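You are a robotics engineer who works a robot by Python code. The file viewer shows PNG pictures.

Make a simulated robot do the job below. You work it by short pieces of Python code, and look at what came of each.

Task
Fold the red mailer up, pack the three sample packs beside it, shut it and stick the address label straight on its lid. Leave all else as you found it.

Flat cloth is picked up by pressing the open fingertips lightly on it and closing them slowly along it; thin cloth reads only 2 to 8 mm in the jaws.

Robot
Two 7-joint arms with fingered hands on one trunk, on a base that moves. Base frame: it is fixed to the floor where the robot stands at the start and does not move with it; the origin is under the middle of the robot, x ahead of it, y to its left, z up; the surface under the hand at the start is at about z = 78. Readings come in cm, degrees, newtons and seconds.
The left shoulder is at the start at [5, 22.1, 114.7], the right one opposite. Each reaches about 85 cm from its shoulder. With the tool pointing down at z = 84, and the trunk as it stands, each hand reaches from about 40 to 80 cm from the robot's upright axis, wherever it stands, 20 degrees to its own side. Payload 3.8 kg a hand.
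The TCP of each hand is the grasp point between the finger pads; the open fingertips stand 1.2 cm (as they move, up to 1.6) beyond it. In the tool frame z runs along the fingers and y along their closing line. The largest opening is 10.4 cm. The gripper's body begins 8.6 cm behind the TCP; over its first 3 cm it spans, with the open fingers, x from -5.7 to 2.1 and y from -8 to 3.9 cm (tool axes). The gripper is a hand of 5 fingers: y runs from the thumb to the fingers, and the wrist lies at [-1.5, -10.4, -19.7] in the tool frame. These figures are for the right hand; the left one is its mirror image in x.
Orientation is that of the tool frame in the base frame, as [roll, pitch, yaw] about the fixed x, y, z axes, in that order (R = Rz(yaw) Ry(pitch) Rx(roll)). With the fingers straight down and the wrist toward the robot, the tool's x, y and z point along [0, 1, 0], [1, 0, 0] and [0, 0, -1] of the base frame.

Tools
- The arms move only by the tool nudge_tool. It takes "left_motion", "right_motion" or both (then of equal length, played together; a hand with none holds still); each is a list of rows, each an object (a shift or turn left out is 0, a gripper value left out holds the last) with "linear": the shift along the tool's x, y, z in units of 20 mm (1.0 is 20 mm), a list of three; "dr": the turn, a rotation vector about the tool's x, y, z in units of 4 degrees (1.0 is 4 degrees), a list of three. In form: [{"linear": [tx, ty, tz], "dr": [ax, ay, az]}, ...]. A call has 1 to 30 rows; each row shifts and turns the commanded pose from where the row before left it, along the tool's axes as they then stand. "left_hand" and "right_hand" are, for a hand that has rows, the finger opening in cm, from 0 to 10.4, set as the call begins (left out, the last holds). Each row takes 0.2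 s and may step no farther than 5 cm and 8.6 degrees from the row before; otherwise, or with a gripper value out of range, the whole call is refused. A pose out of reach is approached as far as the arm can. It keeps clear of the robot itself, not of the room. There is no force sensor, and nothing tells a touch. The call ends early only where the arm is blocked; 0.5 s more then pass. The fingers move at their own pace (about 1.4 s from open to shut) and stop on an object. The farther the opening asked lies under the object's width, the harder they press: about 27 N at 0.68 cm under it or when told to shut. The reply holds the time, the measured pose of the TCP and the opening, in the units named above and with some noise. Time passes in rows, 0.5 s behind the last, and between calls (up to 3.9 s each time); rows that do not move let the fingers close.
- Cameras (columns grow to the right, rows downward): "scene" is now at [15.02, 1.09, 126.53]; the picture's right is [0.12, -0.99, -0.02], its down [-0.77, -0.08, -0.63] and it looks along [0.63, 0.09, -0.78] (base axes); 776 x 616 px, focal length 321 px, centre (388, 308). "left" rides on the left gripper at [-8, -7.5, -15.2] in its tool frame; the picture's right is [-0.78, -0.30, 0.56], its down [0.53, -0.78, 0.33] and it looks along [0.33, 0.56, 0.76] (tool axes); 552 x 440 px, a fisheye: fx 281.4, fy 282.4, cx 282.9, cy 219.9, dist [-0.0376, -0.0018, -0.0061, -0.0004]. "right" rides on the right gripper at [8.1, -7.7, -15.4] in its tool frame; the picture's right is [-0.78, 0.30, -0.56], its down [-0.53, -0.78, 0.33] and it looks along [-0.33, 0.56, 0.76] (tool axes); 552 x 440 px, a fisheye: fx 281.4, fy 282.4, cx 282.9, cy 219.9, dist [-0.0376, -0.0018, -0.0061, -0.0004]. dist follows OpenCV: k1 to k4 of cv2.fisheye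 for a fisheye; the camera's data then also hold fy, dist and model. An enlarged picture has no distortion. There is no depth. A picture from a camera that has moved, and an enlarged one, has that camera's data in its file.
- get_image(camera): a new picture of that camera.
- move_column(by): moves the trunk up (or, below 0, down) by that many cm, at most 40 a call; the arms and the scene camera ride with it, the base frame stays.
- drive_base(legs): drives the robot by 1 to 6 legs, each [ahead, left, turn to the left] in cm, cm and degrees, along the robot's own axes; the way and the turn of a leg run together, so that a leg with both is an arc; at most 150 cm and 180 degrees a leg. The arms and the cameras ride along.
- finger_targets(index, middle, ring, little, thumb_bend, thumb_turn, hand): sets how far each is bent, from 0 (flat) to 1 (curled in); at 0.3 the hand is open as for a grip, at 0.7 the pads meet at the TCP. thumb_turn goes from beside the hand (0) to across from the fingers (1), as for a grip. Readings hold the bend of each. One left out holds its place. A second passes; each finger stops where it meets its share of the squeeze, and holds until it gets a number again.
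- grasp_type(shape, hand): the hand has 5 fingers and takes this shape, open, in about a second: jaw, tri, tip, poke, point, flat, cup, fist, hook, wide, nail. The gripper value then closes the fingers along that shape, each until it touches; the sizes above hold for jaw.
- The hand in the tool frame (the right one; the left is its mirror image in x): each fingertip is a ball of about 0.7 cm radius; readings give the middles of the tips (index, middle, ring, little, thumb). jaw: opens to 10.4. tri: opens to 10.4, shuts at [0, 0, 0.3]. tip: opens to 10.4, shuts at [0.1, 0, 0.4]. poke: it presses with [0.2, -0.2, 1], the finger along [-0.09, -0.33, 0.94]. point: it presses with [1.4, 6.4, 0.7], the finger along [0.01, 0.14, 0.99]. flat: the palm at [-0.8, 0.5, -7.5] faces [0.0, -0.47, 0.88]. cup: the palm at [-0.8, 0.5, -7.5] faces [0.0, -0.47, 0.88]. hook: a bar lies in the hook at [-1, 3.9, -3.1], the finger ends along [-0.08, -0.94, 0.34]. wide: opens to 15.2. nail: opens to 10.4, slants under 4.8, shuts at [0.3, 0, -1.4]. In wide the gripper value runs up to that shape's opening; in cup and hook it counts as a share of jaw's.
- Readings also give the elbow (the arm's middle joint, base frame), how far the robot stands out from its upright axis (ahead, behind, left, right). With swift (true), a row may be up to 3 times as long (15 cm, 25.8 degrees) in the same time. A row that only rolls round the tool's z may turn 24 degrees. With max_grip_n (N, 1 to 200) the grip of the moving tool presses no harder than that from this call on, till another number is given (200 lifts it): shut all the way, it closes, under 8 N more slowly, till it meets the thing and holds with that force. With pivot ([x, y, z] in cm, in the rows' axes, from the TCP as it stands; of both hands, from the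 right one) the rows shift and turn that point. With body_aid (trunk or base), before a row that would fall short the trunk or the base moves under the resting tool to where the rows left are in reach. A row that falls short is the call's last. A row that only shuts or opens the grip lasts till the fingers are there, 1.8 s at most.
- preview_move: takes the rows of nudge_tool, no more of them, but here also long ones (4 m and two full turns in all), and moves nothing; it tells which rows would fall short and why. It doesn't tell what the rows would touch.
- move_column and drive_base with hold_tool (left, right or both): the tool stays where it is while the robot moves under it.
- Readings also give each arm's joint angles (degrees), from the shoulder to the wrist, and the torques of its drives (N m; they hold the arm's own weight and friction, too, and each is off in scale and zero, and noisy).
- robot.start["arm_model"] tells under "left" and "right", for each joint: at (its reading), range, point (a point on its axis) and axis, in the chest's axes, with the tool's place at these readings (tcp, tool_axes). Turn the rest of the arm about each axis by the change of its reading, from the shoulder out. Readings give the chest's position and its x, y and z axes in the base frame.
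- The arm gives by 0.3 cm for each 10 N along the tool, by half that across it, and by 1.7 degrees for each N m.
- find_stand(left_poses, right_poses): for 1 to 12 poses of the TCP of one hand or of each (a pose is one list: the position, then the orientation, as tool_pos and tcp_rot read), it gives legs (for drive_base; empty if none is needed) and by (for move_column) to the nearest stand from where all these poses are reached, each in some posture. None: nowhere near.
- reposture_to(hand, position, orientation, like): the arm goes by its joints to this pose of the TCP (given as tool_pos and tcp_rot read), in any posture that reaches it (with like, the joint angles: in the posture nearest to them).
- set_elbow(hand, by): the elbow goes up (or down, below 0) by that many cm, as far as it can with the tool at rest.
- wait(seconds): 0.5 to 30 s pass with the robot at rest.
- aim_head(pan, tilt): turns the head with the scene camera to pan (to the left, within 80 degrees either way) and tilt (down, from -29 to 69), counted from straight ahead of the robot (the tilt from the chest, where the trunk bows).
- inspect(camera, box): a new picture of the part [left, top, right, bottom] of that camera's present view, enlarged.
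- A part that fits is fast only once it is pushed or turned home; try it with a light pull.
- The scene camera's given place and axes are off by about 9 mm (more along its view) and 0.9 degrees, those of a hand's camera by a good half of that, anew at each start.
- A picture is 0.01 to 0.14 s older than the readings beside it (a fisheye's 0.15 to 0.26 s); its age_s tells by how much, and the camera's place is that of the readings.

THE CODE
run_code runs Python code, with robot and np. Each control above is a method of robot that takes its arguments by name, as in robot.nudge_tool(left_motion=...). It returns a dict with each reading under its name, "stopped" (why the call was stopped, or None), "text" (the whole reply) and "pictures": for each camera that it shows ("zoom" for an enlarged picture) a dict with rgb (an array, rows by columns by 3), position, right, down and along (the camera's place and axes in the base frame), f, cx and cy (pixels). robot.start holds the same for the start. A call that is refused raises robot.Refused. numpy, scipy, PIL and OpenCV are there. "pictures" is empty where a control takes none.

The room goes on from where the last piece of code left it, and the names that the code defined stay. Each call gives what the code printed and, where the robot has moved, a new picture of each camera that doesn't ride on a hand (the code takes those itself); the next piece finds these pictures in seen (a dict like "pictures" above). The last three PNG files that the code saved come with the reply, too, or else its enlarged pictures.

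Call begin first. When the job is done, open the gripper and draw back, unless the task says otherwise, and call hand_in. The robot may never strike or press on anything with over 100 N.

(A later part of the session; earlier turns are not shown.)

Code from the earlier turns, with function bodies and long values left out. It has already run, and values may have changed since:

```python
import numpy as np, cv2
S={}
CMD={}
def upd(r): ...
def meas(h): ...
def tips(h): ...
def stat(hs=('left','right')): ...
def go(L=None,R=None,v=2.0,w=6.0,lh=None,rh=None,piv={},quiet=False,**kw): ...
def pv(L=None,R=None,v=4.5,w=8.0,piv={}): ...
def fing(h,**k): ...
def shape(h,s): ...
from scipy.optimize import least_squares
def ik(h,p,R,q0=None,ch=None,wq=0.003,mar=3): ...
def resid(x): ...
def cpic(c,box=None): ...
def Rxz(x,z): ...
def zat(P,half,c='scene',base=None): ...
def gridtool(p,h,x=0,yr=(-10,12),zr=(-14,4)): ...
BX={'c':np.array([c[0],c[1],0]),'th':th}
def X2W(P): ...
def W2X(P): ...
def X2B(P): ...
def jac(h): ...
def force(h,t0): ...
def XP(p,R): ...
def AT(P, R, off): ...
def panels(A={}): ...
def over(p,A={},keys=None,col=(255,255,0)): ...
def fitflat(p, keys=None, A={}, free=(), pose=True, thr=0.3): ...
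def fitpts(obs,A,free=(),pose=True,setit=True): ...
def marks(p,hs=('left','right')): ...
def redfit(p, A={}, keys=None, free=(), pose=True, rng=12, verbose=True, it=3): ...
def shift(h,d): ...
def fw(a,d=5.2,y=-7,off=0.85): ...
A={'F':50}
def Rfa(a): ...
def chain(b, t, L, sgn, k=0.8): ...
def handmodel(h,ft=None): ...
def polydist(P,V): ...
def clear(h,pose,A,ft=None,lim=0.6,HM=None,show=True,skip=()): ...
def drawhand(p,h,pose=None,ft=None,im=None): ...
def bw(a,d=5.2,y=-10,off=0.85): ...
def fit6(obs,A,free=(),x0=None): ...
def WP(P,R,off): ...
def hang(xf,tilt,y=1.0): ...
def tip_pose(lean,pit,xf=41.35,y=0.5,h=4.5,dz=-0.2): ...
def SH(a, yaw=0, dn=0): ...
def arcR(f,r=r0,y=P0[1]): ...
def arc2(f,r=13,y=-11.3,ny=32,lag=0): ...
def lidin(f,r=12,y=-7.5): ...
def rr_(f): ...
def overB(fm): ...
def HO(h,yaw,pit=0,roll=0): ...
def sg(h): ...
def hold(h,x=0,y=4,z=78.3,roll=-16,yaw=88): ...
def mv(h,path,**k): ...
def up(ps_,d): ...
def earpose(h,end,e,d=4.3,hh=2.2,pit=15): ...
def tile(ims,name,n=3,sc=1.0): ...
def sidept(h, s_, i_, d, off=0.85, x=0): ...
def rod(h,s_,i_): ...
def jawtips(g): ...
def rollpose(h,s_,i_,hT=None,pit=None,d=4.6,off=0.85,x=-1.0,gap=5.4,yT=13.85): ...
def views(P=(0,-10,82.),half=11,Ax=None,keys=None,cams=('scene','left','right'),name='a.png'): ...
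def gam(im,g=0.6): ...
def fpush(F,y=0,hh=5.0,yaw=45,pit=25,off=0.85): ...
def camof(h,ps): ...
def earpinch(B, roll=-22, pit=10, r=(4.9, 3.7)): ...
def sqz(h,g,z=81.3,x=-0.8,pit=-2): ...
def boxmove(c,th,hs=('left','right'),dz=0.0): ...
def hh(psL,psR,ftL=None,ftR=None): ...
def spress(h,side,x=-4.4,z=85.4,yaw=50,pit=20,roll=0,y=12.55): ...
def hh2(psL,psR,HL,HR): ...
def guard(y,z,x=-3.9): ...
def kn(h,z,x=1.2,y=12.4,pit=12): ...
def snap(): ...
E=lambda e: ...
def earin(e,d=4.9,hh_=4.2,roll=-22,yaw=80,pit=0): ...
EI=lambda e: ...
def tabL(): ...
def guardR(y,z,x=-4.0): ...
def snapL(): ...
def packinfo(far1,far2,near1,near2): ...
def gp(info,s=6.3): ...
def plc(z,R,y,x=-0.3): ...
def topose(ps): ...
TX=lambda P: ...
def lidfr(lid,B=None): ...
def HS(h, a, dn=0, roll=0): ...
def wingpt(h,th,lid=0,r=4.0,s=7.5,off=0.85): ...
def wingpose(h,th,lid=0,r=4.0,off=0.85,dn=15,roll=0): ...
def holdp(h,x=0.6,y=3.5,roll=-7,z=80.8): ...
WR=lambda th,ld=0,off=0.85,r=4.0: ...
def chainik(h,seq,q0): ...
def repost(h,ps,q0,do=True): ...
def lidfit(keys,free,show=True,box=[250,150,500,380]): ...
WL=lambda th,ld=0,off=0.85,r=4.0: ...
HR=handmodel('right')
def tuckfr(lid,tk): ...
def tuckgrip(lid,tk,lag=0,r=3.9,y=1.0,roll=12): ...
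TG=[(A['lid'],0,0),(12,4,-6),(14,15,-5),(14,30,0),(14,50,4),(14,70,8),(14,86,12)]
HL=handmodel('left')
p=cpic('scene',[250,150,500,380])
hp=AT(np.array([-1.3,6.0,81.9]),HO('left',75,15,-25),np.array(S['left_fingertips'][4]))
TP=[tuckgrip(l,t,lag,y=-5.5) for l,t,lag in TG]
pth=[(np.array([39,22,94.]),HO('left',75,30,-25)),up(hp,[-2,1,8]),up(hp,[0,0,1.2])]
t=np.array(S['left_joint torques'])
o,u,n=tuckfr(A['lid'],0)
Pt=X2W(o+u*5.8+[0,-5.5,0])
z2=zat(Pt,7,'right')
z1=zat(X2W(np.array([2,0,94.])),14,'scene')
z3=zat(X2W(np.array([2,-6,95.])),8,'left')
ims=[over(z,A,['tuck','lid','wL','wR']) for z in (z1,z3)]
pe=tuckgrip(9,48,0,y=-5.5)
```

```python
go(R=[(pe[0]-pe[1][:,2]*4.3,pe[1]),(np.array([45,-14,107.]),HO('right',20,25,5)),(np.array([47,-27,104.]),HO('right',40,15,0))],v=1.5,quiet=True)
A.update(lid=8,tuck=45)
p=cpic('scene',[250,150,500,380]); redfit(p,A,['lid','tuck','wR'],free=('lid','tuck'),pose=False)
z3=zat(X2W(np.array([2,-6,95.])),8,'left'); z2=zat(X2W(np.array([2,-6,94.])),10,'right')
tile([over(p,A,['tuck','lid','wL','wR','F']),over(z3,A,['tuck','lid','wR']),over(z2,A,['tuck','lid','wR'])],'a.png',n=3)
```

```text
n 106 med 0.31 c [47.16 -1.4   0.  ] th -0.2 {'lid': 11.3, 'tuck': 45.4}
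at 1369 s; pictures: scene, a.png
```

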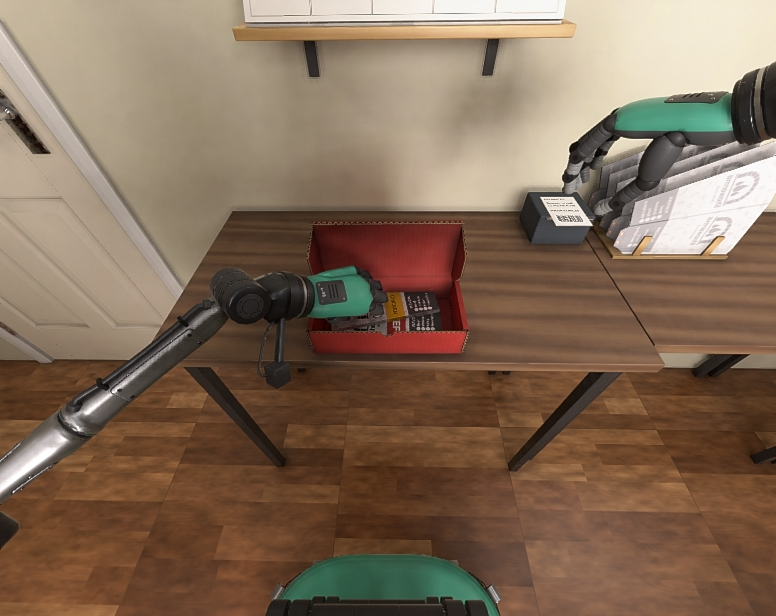

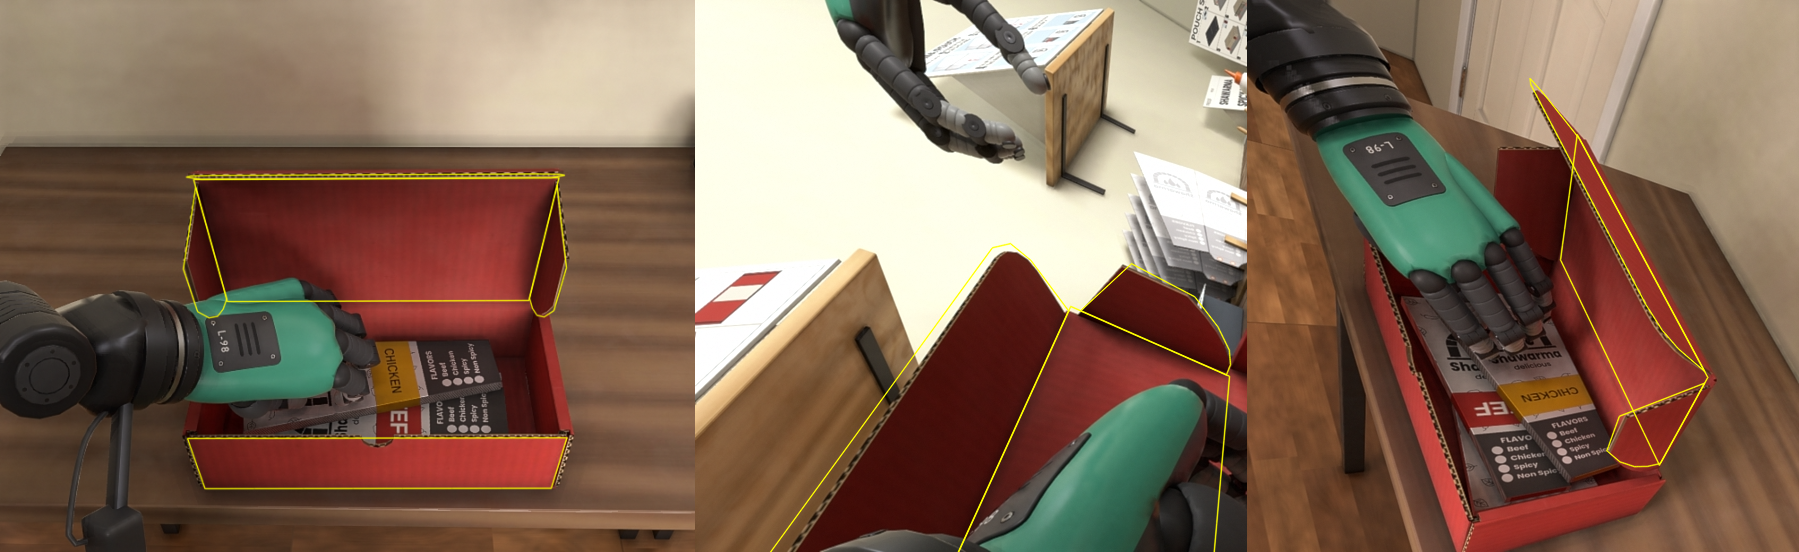

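```python
A.update(lid=10.5,tuck=44)
go(L=[up(hp,[0,0,1.5]),up(hp,[-3,1,8]),(np.array([39,24,94.]),HO('left',75,30,-25)),(np.array([42,27,90.]),HS('left',85,22,20))],v=1.6,w=6,quiet=True)
go(L=CMD['left'],lh=10.4,quiet=True); shape('right','point'); upd(robot.wait(seconds=1.0))
fing('left',thumb_bend=0.15,thumb_turn=0.1); upd(robot.wait(seconds=1.5)); print(S['left_fingertips'])
HL=handmodel('left'); HR=handmodel('right'); tipR=np.array(S['right_fingertips'][0]); midL=np.array(S['left_fingertips'][1])
for a in (100,110,120):
  for y in (7.0,8.5):
    ps=AT(np.array([7.55,y,81.7]),HS('left',a,18),midL); q,e,_=ik('left',*ps); print(a,y,np.round(q),round(e,2),clear('left',ps,A,lim=0.7,HM=HL,show=False),np.round(W2X(ps[0]+np.array(S['left_fingertips'])@ps[1].T),1)[:4].tolist())
def tpush(lid,tk,r,pit,y=6.5,off=0.84,yaw=12):
    o,u,n=tuckfr(lid,tk); return AT(o+u*r-n*off+[0,y,0],HO('right',yaw,pit,0),tipR)
CL=[(10.5,44,4.3,5),(22,55,4.25,12),(33,66,4.15,22),(45,78,4.0,34),(55,90,3.85,46),(62,99,3.7,55),(65,101,3.65,58),(72,99,3.6,60)]
bs=AT(np.array([7.55,8,81.7]),HS('left',110,18),midL)
for k in CL:
    ps=tpush(*k); q,e,_=ik('right',*ps); print(k,np.round(ps[0],1),np.round(q),round(e,2),clear('right',ps,dict(A,lid=k[0],tuck=k[1]),lim=0.7,HM=HR,show=False),hh2(bs,ps,HL,HR))
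```

```text
[[-0.59, 5.78, 0.3], [1.15, 5.87, 0.43], [2.68, 5.91, 0.06], [4.23, 5.64, -1.92], [-9.57, -5.65, -5.12]]
100 7.0 [ 31.  34. -31.  83. 112. -42.   1.] 0.0 {'B': ('index1', -0.3), 'eBL': ('ring1', -0.1), 'lid': ('index1', -0.7), 'wL': ('index1', -0.7), 'sL': ('ring1', -0.2), 'iL': ('index1', 0.3)} [[7.4, 6.6, 83.4], [7.6, 7.0, 81.7], [7.7, 7.8, 80.4], [7.9, 10.2, 79.5]]
100 8.5 [ 31.  36. -30.  82. 113. -43.  -0.] 0.0 {'B': ('index1', -0.3), 'eBL': ('index1', -0.0), 'lid': ('index1', -0.4), 'wL': ('index1', -0.4), 'sL': ('index1', 0.0), 'iL': ('index1', 0.2)} [[7.4, 8.1, 83.4], [7.5, 8.5, 81.7], [7.7, 9.3, 80.4], [7.9, 11.7, 79.5]]
110 7.0 [ 38.  30. -31.  70. 115. -58.  -7.] 0.0 {'B': ('index3', -0.2), 'eBL': ('index1', 0.7), 'lid': ('index1', 0.1), 'wL': ('index1', 0.1)} [[7.3, 6.6, 83.4], [7.5, 7.0, 81.7], [7.9, 7.8, 80.4], [8.4, 10.1, 79.5]]
110 8.5 [ 38.  31. -30.  69. 116. -59.  -8.] 0.0 {'B': ('index3', -0.2), 'eBL': ('index1', 0.4), 'lid': ('index2', 0.1), 'wL': ('index1', 0.2), 'sL': ('index1', 0.5)} [[7.3, 8.1, 83.4], [7.5, 8.5, 81.7], [7.9, 9.3, 80.4], [8.4, 11.6, 79.5]]
120 7.0 [ 48.  25. -31.  53. 115. -73. -14.] 0.01 {'B': ('index3', -0.3), 'lid': ('index3', 0.2)} [[7.3, 6.7, 83.4], [7.5, 7.0, 81.7], [8.0, 7.7, 80.4], [8.9, 9.9, 79.5]]
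120 8.5 [ 48.  26. -31.  52. 115. -75. -15.] 0.01 {'B': ('index3', -0.3), 'lid': ('index3', 0.2)} [[7.3, 8.2, 83.4], [7.5, 8.5, 81.7], [8.0, 9.2, 80.4], [8.9, 11.4, 79.5]]
(10.5, 44, 4.3, 5) [43.6  2.4 99.6] [ 77.  22. -61. 113.  38. -97.  59.] 0.0 {'tuck': ('index3', -0.0)} ('thumb3', 'index3', 9.35)
(22, 55, 4.25, 12) [40.2  2.5 96.9] [ 67.  23. -61. 124.  24. -98.  61.] 0.0 {'tuck': ('index3', -0.0)} ('thumb3', 'index3', 7.16)
(33, 66, 4.15, 22) [38.   2.5 93.2] [ 50.  25. -63. 132.  -0. -93.  59.] 0.01 {'tuck': ('index3', -0.0)} ('thumb3', 'index3', 6.1)
(45, 78, 4.0, 34) [36.8  2.7 88.9] [ 31.  27. -65. 132. -28. -78.  60.] 0.01 {'tuck': ('index3', -0.0)} ('thumb3', 'index3', 6.42)
(55, 90, 3.85, 46) [37.   2.9 85. ] [ 22.  29. -68. 125. -53. -64.  74.] 0.01 {'tuck': ('index3', -0.0)} ('thumb3', 'index3', 7.56)
(62, 99, 3.7, 55) [37.8  3.  82.5] [ -2.  17. -49. 115.  97.  39. -96.] 0.01 {'tuck': ('index3', -0.0)} ('thumb3', 'index3', 8.53)
(65, 101, 3.65, 58) [38.   3.1 81.6] [ -7.  11. -43. 111.  81.  32. -86.] 0.01 {'tuck': ('index3', -0.0)} ('thumb3', 'index3', 8.97)
(72, 99, 3.6, 60) [37.9  3.1 80. ] [ -6.  12. -44. 107.  73.  35. -76.] 0.0 {'F': ('index3', 0.2), 'tuck': ('index3', -0.0)} ('thumb3', 'index3', 10.09)
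at 1388 s; pictures: scene
```

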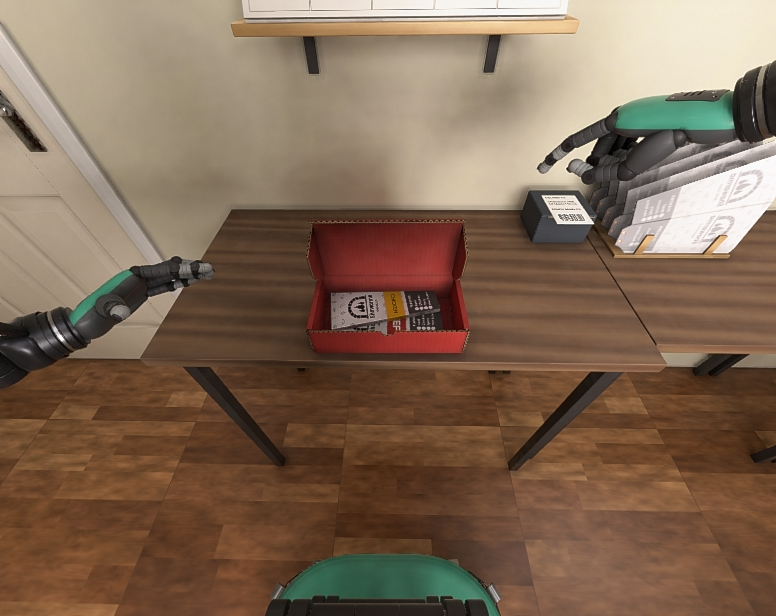

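```python
bs=AT(np.array([7.8,7.0,81.7]),HS('left',115,18),midL); print(clear('left',bs,A,lim=0.7,HM=HL,show=False))
pth=[up(bs,[1.5,13,4]),up(bs,[1.3,4,0.5]),up(bs,[1.0,0,0]),bs]
for q in pth: print(clear('left',q,A,lim=0.7,HM=HL,show=False))
go(L=pth,v=1.3,w=5); print(np.round(W2X(tips('left')),2).tolist())
for yaw in (12,25,35):
    P_=[tpush(*k,yaw=yaw) for k in CL]; pre=[up(tpush(*CL[0],off=3,yaw=yaw),[0,-8,4]),tpush(*CL[0],off=2.5,yaw=yaw)]
    print(yaw,pv(R=pre+P_,show=False)['text'].split(chr(10))[0]); print([o[0] for o in chainik('right',P_,S['right_joint angles'])][::2],[hh2(meas('left'),q,HL,HR)[2] for q in P_],[clear('right',q,dict(A,lid=k[0],tuck=k[1]),lim=0.5,HM=HR,show=False) for q,k in list(zip(P_,CL))[::3]])
```

```text
{'B': ('index3', -0.0), 'lid': ('index3', 0.4)}
{}
{}
{}
{'B': ('index3', -0.0), 'lid': ('index3', 0.4)}
left p [49.45  8.09 82.91] err [-0.24 -0.03 -0.02] angerr 0.1 gap 14.79 q [44.7, 29.6, -35.7, 61.6, 119.8, -63.3, -11.8]
[[7.31, 6.64, 83.38], [7.57, 6.98, 81.69], [7.96, 7.66, 80.26], [8.76, 9.87, 79.28], [-0.47, 14.82, 95.13]]
12 every row is in reach
[[77, 22, -61, 112, 38, -97, 59], [67, 30, -76, 132, 8, -92, 73], [57, 33, -99, 124, -40, -84, 94], [54, 29, -105, 111, -59, -84, 106]] [9.02, 6.96, 6.05, 6.49, 7.64, 8.61, 9.04, 10.17] [{'tuck': ('index3', -0.0)}, {'tuck': ('index3', -0.0)}, {'tuck': ('index3', -0.0)}]
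25 every row is in reach
[[76, 28, -58, 113, 46, -87, 45], [60, 39, -67, 134, 15, -75, 59], [39, 44, -79, 127, -44, -55, 86], [37, 40, -84, 113, -72, -54, 108]] [9.02, 6.96, 6.05, 6.49, 7.64, 8.61, 9.04, 10.17] [{'tuck': ('index3', -0.0)}, {'tuck': ('index3', -0.0)}, {'tuck': ('index3', -0.0)}]
35 every row is in reach
[[76, 31, -57, 111, 54, -80, 33], [56, 44, -60, 132, 25, -63, 46], [18, 42, -53, 126, -34, -28, 66], [15, 38, -55, 113, -91, -24, 117]] [9.02, 6.96, 6.05, 6.49, 7.64, 8.61, 9.04, 10.17] [{'tuck': ('index3', -0.0)}, {'tuck': ('index3', -0.0)}, {'tuck': ('index3', -0.0)}]
at 1393 s; pictures: scene
```

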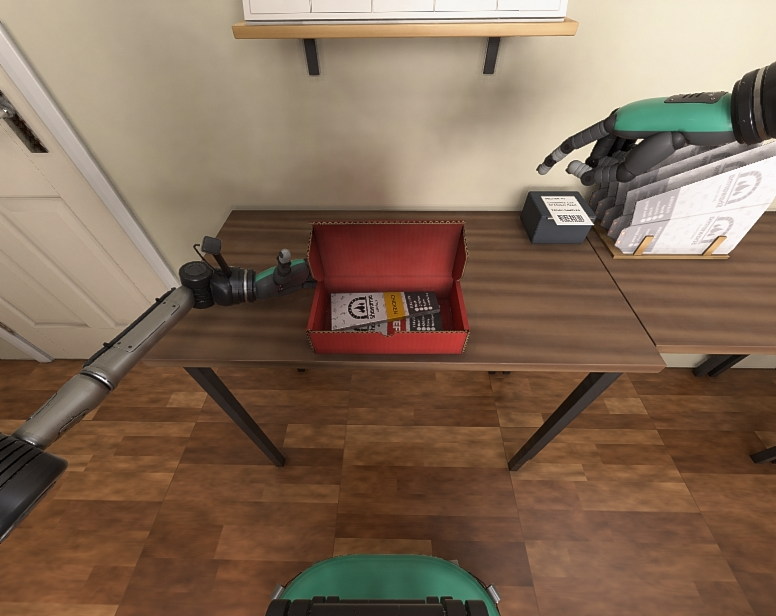

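```python
YW=18
p=cpic('scene',[250,150,500,380]); redfit(p,A,['lid','tuck','wR','F'],free=('lid','tuck'),pose=True)
A.update(lid=10.5,tuck=44)
go(R=[up(tpush(*CL[0],off=3,yaw=YW),[0,-8,4]),tpush(*CL[0],off=2.3,yaw=YW)],v=2,quiet=True); tr0=np.array(S['right_joint torques'])
for k in CL[:3]:
    go(R=tpush(*k,yaw=YW),v=0.5,w=3,quiet=True); print(k,np.round(meas('right')[0]-CMD['right'][0],2),np.round(W2X(tips('right')[0]),2),S['right_bend'][0])
A.update(lid=33,tuck=66)
z1=zat(X2W(np.array([0,0,88.])),15,'scene'); z3=zat(X2W(np.array([0,10,89.])),9,'left')
tile([over(z,A,['tuck','lid','wL','wR','F']) for z in (z1,z3)],'a.png',n=2)
```

```text
n 179 med 0.70 c [47.18 -1.32  0.  ] th -0.1 {'lid': 11.1, 'tuck': 48.0}
(10.5, 44, 4.3, 5) [-0.16  0.06 -0.16] [ 2.05  6.6  99.91] 0.29
(22, 55, 4.25, 12) [-0.21  0.05 -0.11] [-1.53  6.55 98.05] 0.3
(33, 66, 4.15, 22) [-0.12  0.05 -0.15] [-3.98  6.52 95.42] 0.29
at 1402 s; pictures: scene, a.png
```

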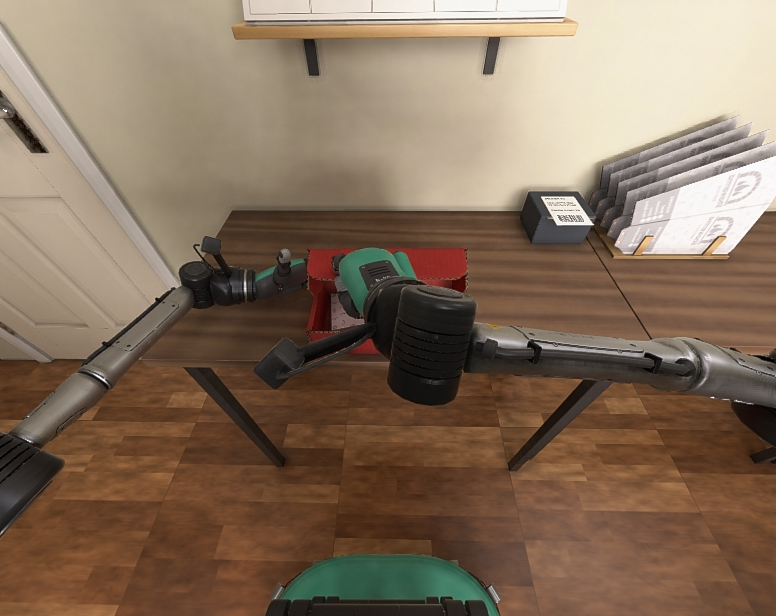

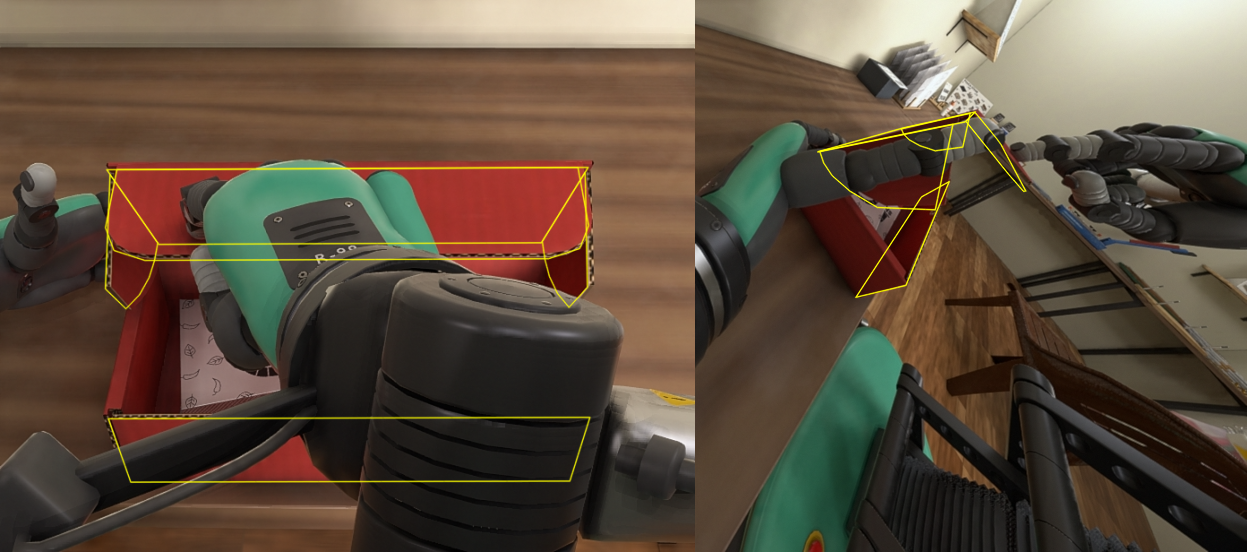

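```python
import inspect as _ins
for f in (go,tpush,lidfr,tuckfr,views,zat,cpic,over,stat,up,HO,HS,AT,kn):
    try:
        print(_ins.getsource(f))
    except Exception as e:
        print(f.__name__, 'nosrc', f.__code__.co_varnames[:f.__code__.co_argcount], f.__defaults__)
print(A); print(BX); stat()
```

```text
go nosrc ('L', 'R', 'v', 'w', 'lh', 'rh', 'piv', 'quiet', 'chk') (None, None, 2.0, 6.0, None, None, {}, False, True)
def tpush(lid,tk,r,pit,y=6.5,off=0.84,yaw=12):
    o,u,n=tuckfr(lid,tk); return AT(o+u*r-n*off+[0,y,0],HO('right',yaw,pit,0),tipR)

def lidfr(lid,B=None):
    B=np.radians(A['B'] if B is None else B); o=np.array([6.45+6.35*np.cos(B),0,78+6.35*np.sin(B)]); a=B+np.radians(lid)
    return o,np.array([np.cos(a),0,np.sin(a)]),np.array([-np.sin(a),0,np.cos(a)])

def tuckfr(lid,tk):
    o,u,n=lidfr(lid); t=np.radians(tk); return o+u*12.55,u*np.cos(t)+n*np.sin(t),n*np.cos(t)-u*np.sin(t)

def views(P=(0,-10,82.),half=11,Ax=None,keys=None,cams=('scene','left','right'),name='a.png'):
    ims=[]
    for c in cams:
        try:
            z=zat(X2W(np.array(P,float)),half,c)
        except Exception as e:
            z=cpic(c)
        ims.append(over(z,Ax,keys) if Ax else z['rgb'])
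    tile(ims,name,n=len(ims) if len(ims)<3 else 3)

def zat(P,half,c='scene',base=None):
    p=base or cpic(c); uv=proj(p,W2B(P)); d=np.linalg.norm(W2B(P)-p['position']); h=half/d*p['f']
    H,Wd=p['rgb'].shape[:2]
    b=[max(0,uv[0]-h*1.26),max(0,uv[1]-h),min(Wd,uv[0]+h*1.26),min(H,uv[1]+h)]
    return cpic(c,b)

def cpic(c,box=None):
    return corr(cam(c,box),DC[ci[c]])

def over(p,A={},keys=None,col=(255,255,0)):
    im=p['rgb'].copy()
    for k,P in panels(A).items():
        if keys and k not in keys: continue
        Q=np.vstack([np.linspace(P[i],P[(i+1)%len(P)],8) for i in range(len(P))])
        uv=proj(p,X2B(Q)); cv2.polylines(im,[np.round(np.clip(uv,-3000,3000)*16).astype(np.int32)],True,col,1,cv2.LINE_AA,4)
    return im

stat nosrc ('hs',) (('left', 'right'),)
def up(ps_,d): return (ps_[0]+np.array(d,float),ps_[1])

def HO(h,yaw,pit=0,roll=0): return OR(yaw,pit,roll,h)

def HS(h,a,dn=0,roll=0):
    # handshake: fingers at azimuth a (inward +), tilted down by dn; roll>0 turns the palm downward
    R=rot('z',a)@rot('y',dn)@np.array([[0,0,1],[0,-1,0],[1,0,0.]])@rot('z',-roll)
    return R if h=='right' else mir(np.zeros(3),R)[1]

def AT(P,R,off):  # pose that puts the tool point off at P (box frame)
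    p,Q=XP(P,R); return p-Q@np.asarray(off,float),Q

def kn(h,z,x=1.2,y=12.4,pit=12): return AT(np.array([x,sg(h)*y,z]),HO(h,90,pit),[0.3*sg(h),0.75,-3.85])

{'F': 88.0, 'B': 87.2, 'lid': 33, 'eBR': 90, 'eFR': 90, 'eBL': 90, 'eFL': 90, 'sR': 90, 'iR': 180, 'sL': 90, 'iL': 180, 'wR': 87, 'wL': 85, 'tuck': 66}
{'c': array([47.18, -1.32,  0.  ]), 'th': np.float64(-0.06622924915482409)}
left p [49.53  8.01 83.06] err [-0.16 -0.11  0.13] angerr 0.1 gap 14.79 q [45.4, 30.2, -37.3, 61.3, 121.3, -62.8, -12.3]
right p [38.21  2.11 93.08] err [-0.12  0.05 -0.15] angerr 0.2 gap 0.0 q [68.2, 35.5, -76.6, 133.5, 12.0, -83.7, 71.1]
at 1402 s; pictures: none, as the robot has not moved
```

```python
go(R=tpush(*CL[3],yaw=YW),v=0.5,w=3)
A['lid'],A['tuck']=CL[3][:2]
stat()
views((-3,0,87.),16,A,['lid','tuck','wR','wL','F'])
print(list(panels(A).keys()))
```

```text
right p [37.03  2.43 88.85] err [-0.1   0.18 -0.  ] angerr 0.5 gap 0.0 q [60.2, 38.6, -87.5, 134.2, -16.3, -77.6, 80.2]
left p [49.53  8.02 83.07] err [-0.16 -0.1   0.14] angerr 0.1 gap 14.79 q [45.4, 30.3, -37.3, 61.5, 121.3, -62.8, -12.2]
right p [37.03  2.43 88.85] err [-0.1   0.18 -0.  ] angerr 0.5 gap 0.0 q [60.2, 38.6, -87.5, 134.2, -16.3, -77.6, 80.2]
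['base', 'F', 'eFL', 'eFR', 'B', 'eBL', 'eBR', 'lid', 'tuck', 'wL', 'wR', 'sL', 'iL', 'sR', 'iR']
at 1405 s; pictures: scene, a.png
```

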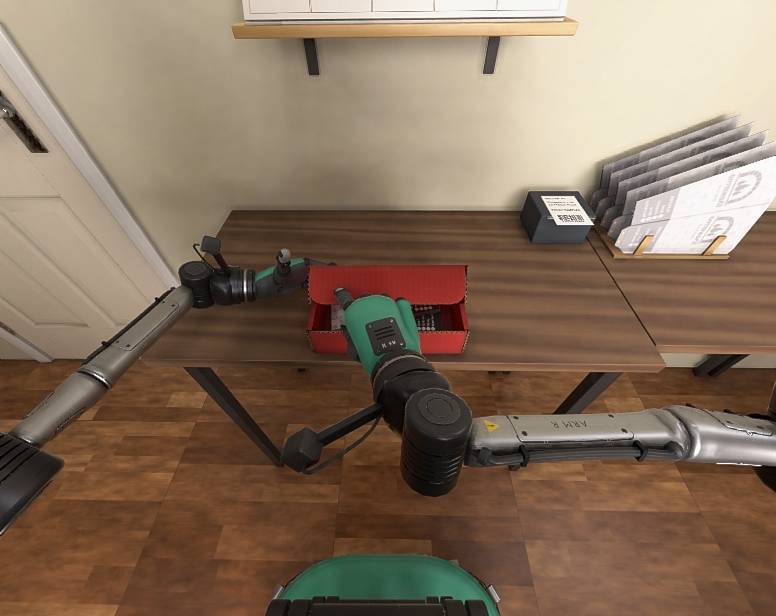

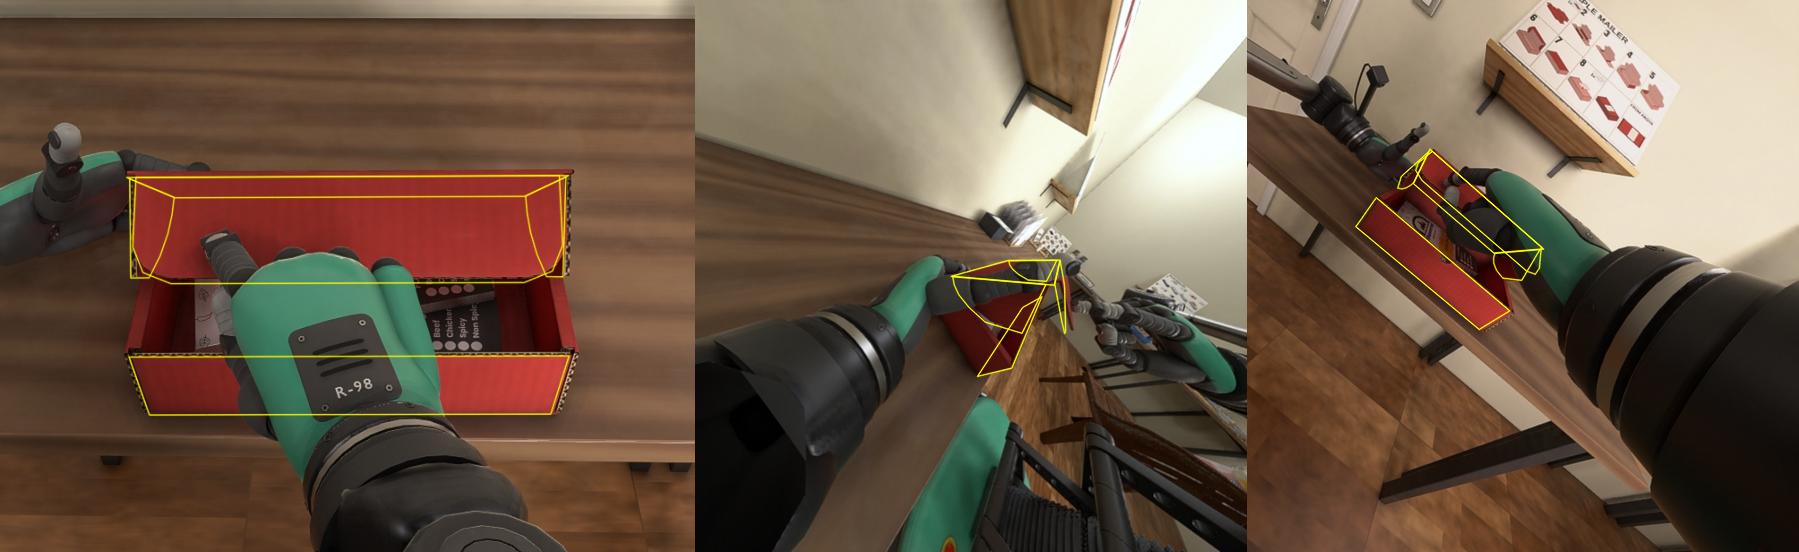

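```python
go(R=tpush(*CL[4],yaw=YW),v=0.5,w=3)
A['lid'],A['tuck']=CL[4][:2]
def look3(name='a.png'):
    ims=[]
    z=zat(X2W(np.array([-4,0,86.])),13,'scene'); ims.append(over(z,A,['lid','tuck','F']))
    try:
        z=zat(X2W(np.array([-4,10,87.])),8,'left'); ims.append(over(z,A,['lid','tuck','F','wL']))
    except Exception as e: print(e)
    try:
        z=zat(X2W(np.array([-5,0,86.])),14,'right'); ims.append(over(z,A,['lid','tuck','F']))
    except Exception as e: print(e)
    tile(ims,name,n=3)
look3()
```

```text
right p [36.87  2.62 85.06] err [-0.42  0.1   0.06] angerr 0.5 gap 0.0 q [53.7, 38.8, -95.3, 126.6, -42.7, -72.7, 92.7]
at 1407 s; pictures: scene, a.png
```

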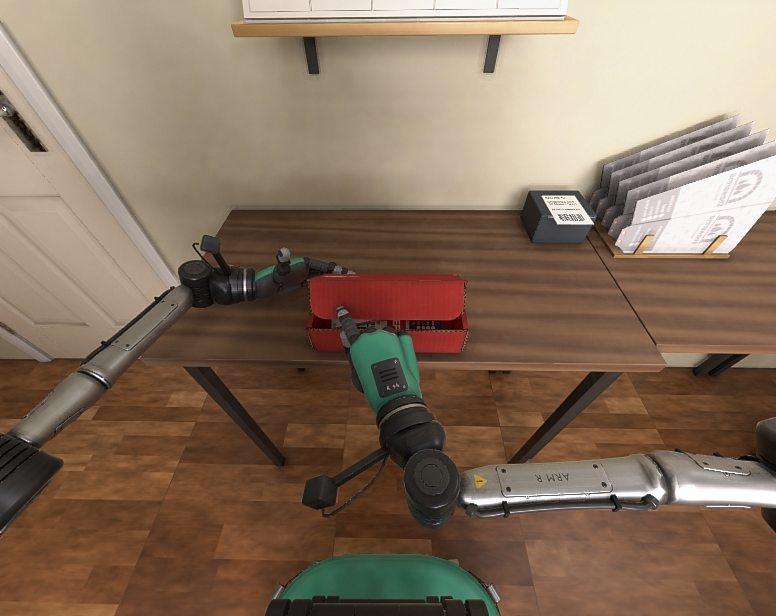

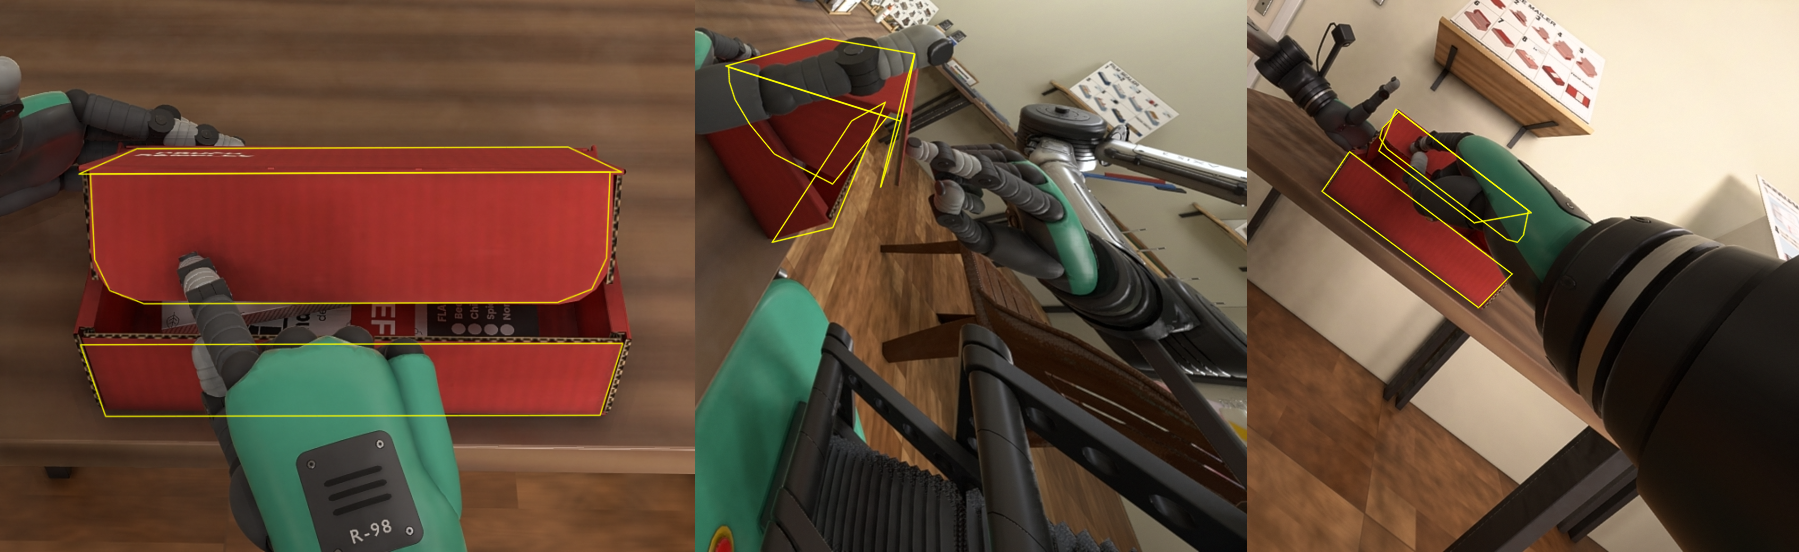

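```python
upd(robot.wait(seconds=0.5)); stat()
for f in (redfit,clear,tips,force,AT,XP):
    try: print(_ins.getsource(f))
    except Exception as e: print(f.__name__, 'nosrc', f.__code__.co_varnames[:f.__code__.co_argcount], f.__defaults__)
print(np.round([W2X(t) for t in tips('right')],2)); print(np.round([W2X(t) for t in tips('left')],2))
zs=zat(X2W(np.array([-5,9,85.])),6,'scene'); zr=zat(X2W(np.array([-5,-9,85.])),6,'scene'); zl=zat(X2W(np.array([-6,10,86.])),5,'left')
tile([over(zs,A,['lid','tuck','F','iL']),over(zr,A,['lid','tuck','F','iR']),over(zl,A,['lid','tuck','F'])],'a.png',n=3)
```

```text
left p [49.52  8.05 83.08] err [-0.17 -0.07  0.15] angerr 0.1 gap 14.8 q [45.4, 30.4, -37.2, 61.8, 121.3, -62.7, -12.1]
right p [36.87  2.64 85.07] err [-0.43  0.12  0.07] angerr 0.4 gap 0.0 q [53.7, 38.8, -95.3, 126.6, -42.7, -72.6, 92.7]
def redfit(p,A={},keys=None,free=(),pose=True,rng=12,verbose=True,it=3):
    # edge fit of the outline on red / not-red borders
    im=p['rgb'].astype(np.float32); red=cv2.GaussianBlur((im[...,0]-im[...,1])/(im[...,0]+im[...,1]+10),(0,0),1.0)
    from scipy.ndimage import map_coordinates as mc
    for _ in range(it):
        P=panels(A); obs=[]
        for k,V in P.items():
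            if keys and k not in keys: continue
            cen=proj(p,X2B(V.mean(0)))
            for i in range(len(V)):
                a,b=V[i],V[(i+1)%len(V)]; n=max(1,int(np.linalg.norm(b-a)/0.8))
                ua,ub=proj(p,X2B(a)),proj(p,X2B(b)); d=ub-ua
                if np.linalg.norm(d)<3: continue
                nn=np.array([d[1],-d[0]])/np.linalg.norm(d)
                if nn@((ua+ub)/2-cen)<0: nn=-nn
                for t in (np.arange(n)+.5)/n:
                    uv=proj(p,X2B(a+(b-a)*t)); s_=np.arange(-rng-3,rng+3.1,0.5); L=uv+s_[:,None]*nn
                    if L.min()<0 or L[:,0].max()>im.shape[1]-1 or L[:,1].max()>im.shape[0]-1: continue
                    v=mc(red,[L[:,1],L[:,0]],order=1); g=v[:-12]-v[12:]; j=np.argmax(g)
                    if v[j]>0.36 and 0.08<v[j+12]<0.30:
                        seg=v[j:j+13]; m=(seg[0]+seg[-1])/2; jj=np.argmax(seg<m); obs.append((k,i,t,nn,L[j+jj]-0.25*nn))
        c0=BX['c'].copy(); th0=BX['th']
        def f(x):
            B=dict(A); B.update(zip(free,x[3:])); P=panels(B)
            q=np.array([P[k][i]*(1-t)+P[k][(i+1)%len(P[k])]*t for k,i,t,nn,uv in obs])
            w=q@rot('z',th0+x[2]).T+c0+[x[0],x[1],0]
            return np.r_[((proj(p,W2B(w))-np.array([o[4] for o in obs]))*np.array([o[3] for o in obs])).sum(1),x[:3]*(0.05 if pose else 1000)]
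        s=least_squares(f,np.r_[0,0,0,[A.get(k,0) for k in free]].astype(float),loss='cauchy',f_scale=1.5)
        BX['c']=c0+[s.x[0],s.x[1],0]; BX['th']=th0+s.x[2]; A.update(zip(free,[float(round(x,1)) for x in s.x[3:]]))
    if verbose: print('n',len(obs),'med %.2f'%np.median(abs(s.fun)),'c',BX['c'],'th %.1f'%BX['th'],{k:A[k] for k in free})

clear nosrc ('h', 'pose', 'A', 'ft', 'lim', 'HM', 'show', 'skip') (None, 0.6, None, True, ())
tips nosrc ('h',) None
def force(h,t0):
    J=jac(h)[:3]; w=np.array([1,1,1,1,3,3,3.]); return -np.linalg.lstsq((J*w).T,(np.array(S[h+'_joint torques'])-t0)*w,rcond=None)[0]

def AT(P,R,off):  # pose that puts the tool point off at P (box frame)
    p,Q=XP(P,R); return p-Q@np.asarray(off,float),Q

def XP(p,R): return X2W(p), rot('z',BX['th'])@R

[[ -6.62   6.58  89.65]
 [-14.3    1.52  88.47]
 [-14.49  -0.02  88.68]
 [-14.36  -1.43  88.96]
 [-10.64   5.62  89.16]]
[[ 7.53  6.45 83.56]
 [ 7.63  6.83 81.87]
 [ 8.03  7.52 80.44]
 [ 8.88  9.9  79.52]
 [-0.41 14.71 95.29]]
at 1407 s; pictures: scene, a.png
```

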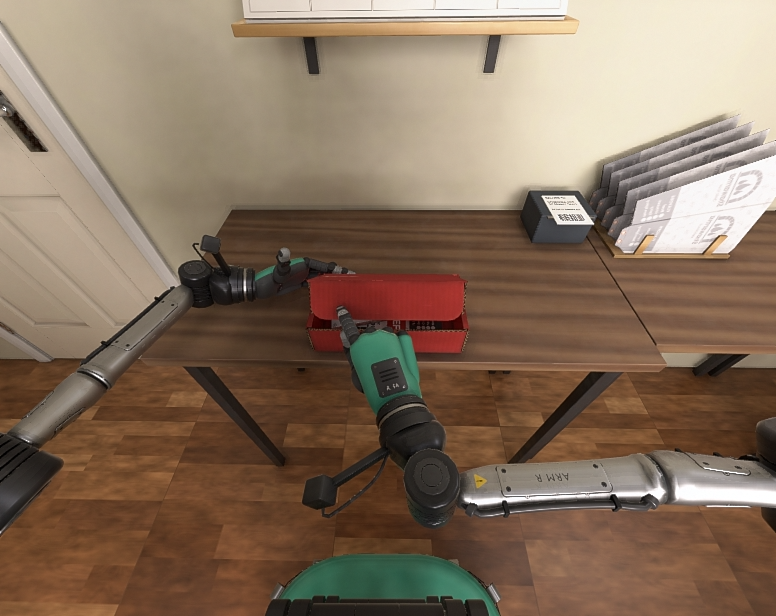

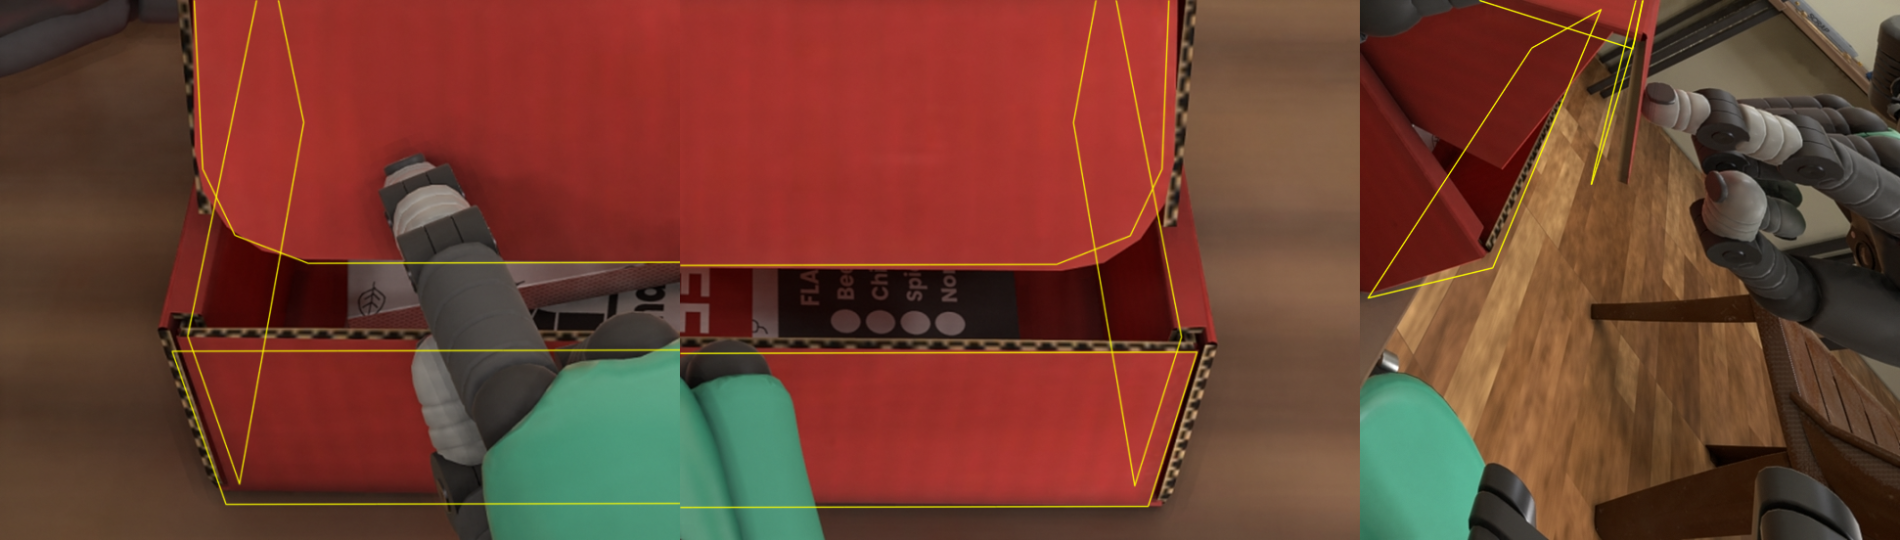

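```python
z=zat(X2W(np.array([-3,0,85.])),14,'scene')
BX0={'c':BX['c'].copy(),'th':BX['th']}
redfit(z,A,['F','lid','tuck','sL','sR'],free=('lid','tuck'),rng=10)
zl=zat(X2W(np.array([-5,10,86.])),7,'left')
zr=zat(X2W(np.array([-5,6,86.])),9,'right')
tile([over(z,A,['lid','tuck','F','sL','sR']),over(zl,A,['lid','tuck','F','sL','wL']),over(zr,A,['lid','tuck','F','sL','wL'])],'a.png',n=3)
t=W2X(tips('right')[0]); print(t)
o,u,n=tuckfr(A['lid'],A['tuck']); print((t-o)@u,(t-o)@n, 'tuck tip',o+5.8*u)
print(np.round([W2X(t) for t in tips('left')],2))
```

```text
n 154 med 1.24 c [47.35 -1.53  0.  ] th -1.0 {'lid': 55.0, 'tuck': 75.8}
[-6.91  6.69 89.65]
4.4241985752672734 -0.4270633547431285 tuck tip [-7.73  0.   88.46]
[[ 7.25  6.77 83.56]
 [ 7.34  7.16 81.87]
 [ 7.73  7.85 80.44]
 [ 8.55 10.24 79.52]
 [-0.82 14.91 95.29]]
at 1407 s; pictures: a.png
```

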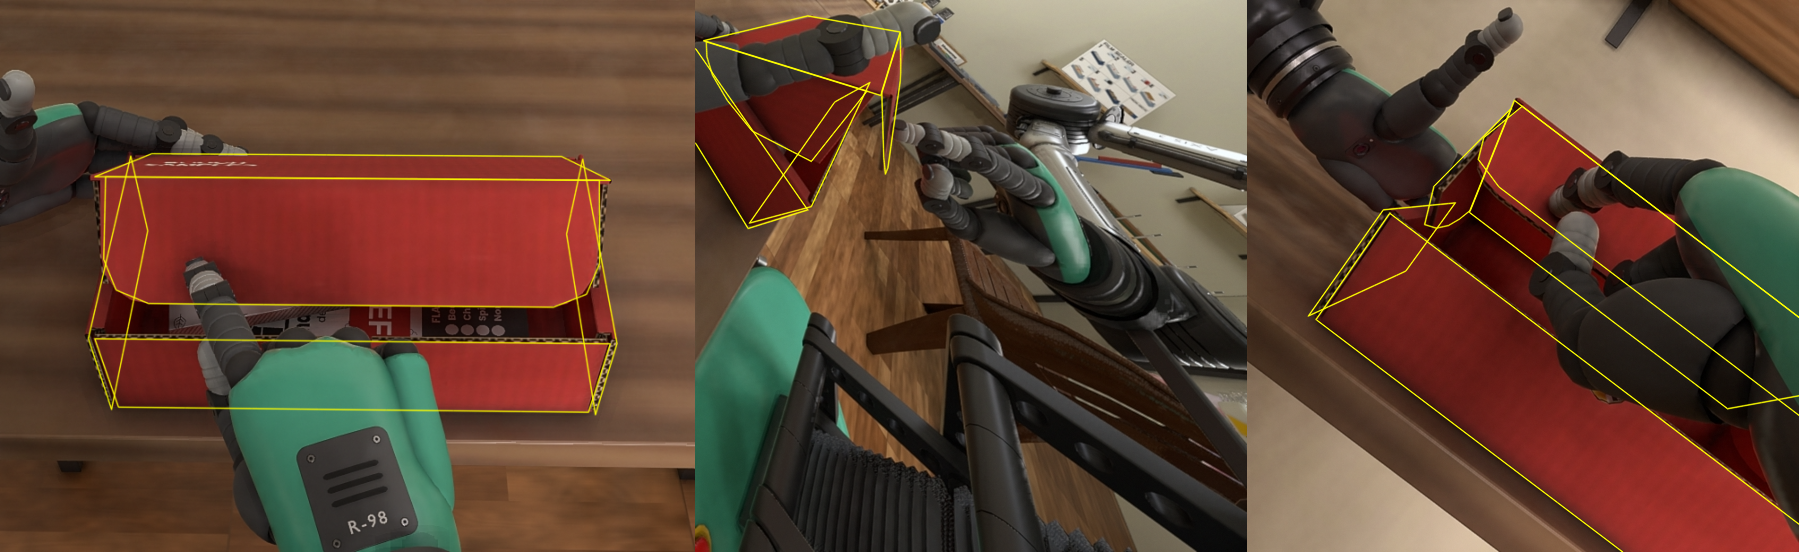

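```python
comp=np.array([0.55,0,-0.1])
def tipnow(): return W2X(tips('right')[0])
def want(k):
    o,u,n=tuckfr(k[0],k[1]); return o+u*k[2]-n*0.84+[0,6.5,0]
def solve_lt(r):
    t=tipnow()
    def f(x):
        o,u,n=tuckfr(*x); q=o+u*r-n*0.84; return [(q-t)[0],(q-t)[2]]
    return least_squares(f,[A['lid'],A['tuck']]).x
print(solve_lt(4.1),solve_lt(3.85))
k=(58,94,4.0,50)
go(R=up(tpush(*k,yaw=YW),comp),v=0.3,w=2)
print(tipnow(),want(k),solve_lt(4.0)); stat()
A['lid'],A['tuck']=solve_lt(4.0)
def look3(name='a.png'):
    z=zat(X2W(np.array([-3,0,85.])),14,'scene'); zl=zat(X2W(np.array([-5,10,85.5])),5.5,'left'); zr=zat(X2W(np.array([-5,8,85.])),6,'right')
    tile([over(z,A,['lid','tuck','F']),over(zl,A,['tuck','F']),over(zr,A,['lid','tuck','F'])],name,n=3)
look3(); print(np.round([W2X(t) for t in tips('left')],2))
```

```text
[56.27 79.27] [57.49 77.27]
right p [37.85  2.68 83.76] err [-0.41  0.13  0.16] angerr 0.7 gap 0.0 q [52.0, 37.3, -96.4, 121.3, -50.4, -72.0, 97.4]
[-6.23  6.63 88.63] [-6.31  6.5  88.5 ] [57.29 94.59]
left p [49.54  8.03 83.09] err [-0.15 -0.08  0.16] angerr 0.1 gap 14.91 q [45.4, 30.4, -37.3, 61.7, 121.3, -62.7, -12.0]
right p [37.85  2.68 83.76] err [-0.41  0.13  0.16] angerr 0.7 gap 0.0 q [52.0, 37.3, -96.4, 121.3, -50.4, -72.0, 97.4]
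[[ 7.3   6.77 83.66]
 [ 7.37  7.15 81.88]
 [ 7.76  7.84 80.45]
 [ 8.57 10.23 79.53]
 [-0.8  14.89 95.3 ]]
at 1409 s; pictures: scene, a.png
```

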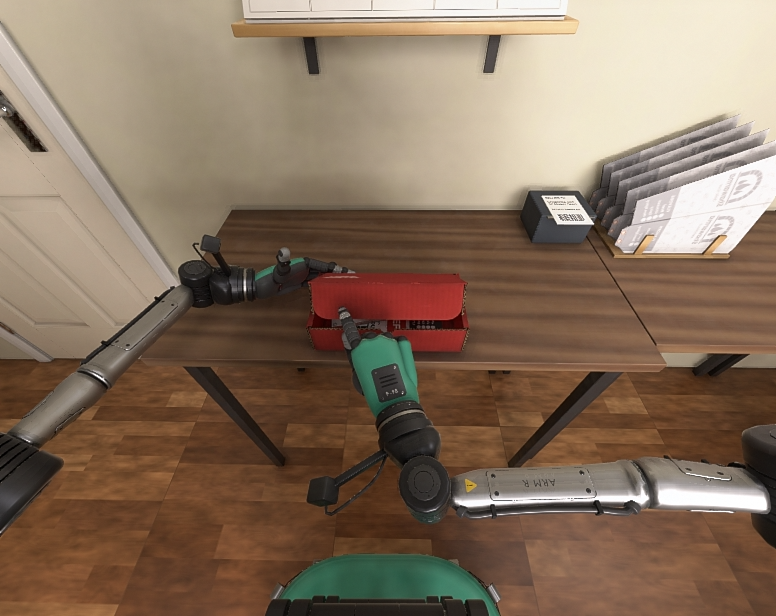

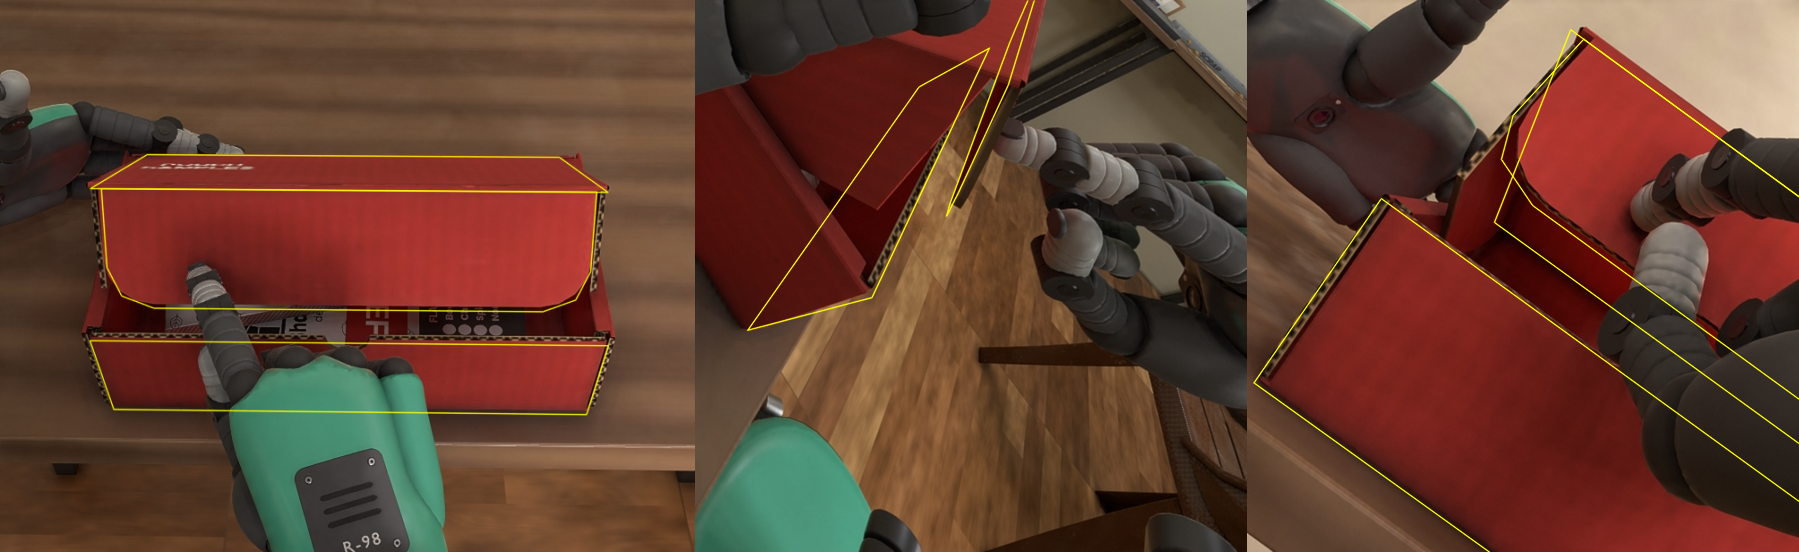

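```python
BX['c']=BX['c']+[0.22,0,0]
k=(61.5,101,3.85,55)
comp=np.array([0.6,0,-0.15])
go(R=up(tpush(*k,yaw=YW),comp),v=0.3,w=2)
print(tipnow(),want(k),solve_lt(3.85))
A['lid'],A['tuck']=solve_lt(3.85)
look3(); print(np.round([W2X(t) for t in tips('left')],2))
```

```text
right p [38.82  2.76 82.29] err [-0.35  0.08  0.02] angerr 0.7 gap 9.56 q [50.9, 35.3, -98.3, 114.8, -58.9, -72.1, 104.1]
[-5.92  6.51 87.39] [-6.09  6.5  87.54] [ 61.7  103.95]
[[ 7.1   6.76 83.66]
 [ 7.16  7.14 81.88]
 [ 7.55  7.83 80.45]
 [ 8.36 10.22 79.53]
 [-1.   14.88 95.3 ]]
at 1411 s; pictures: scene, a.png
```

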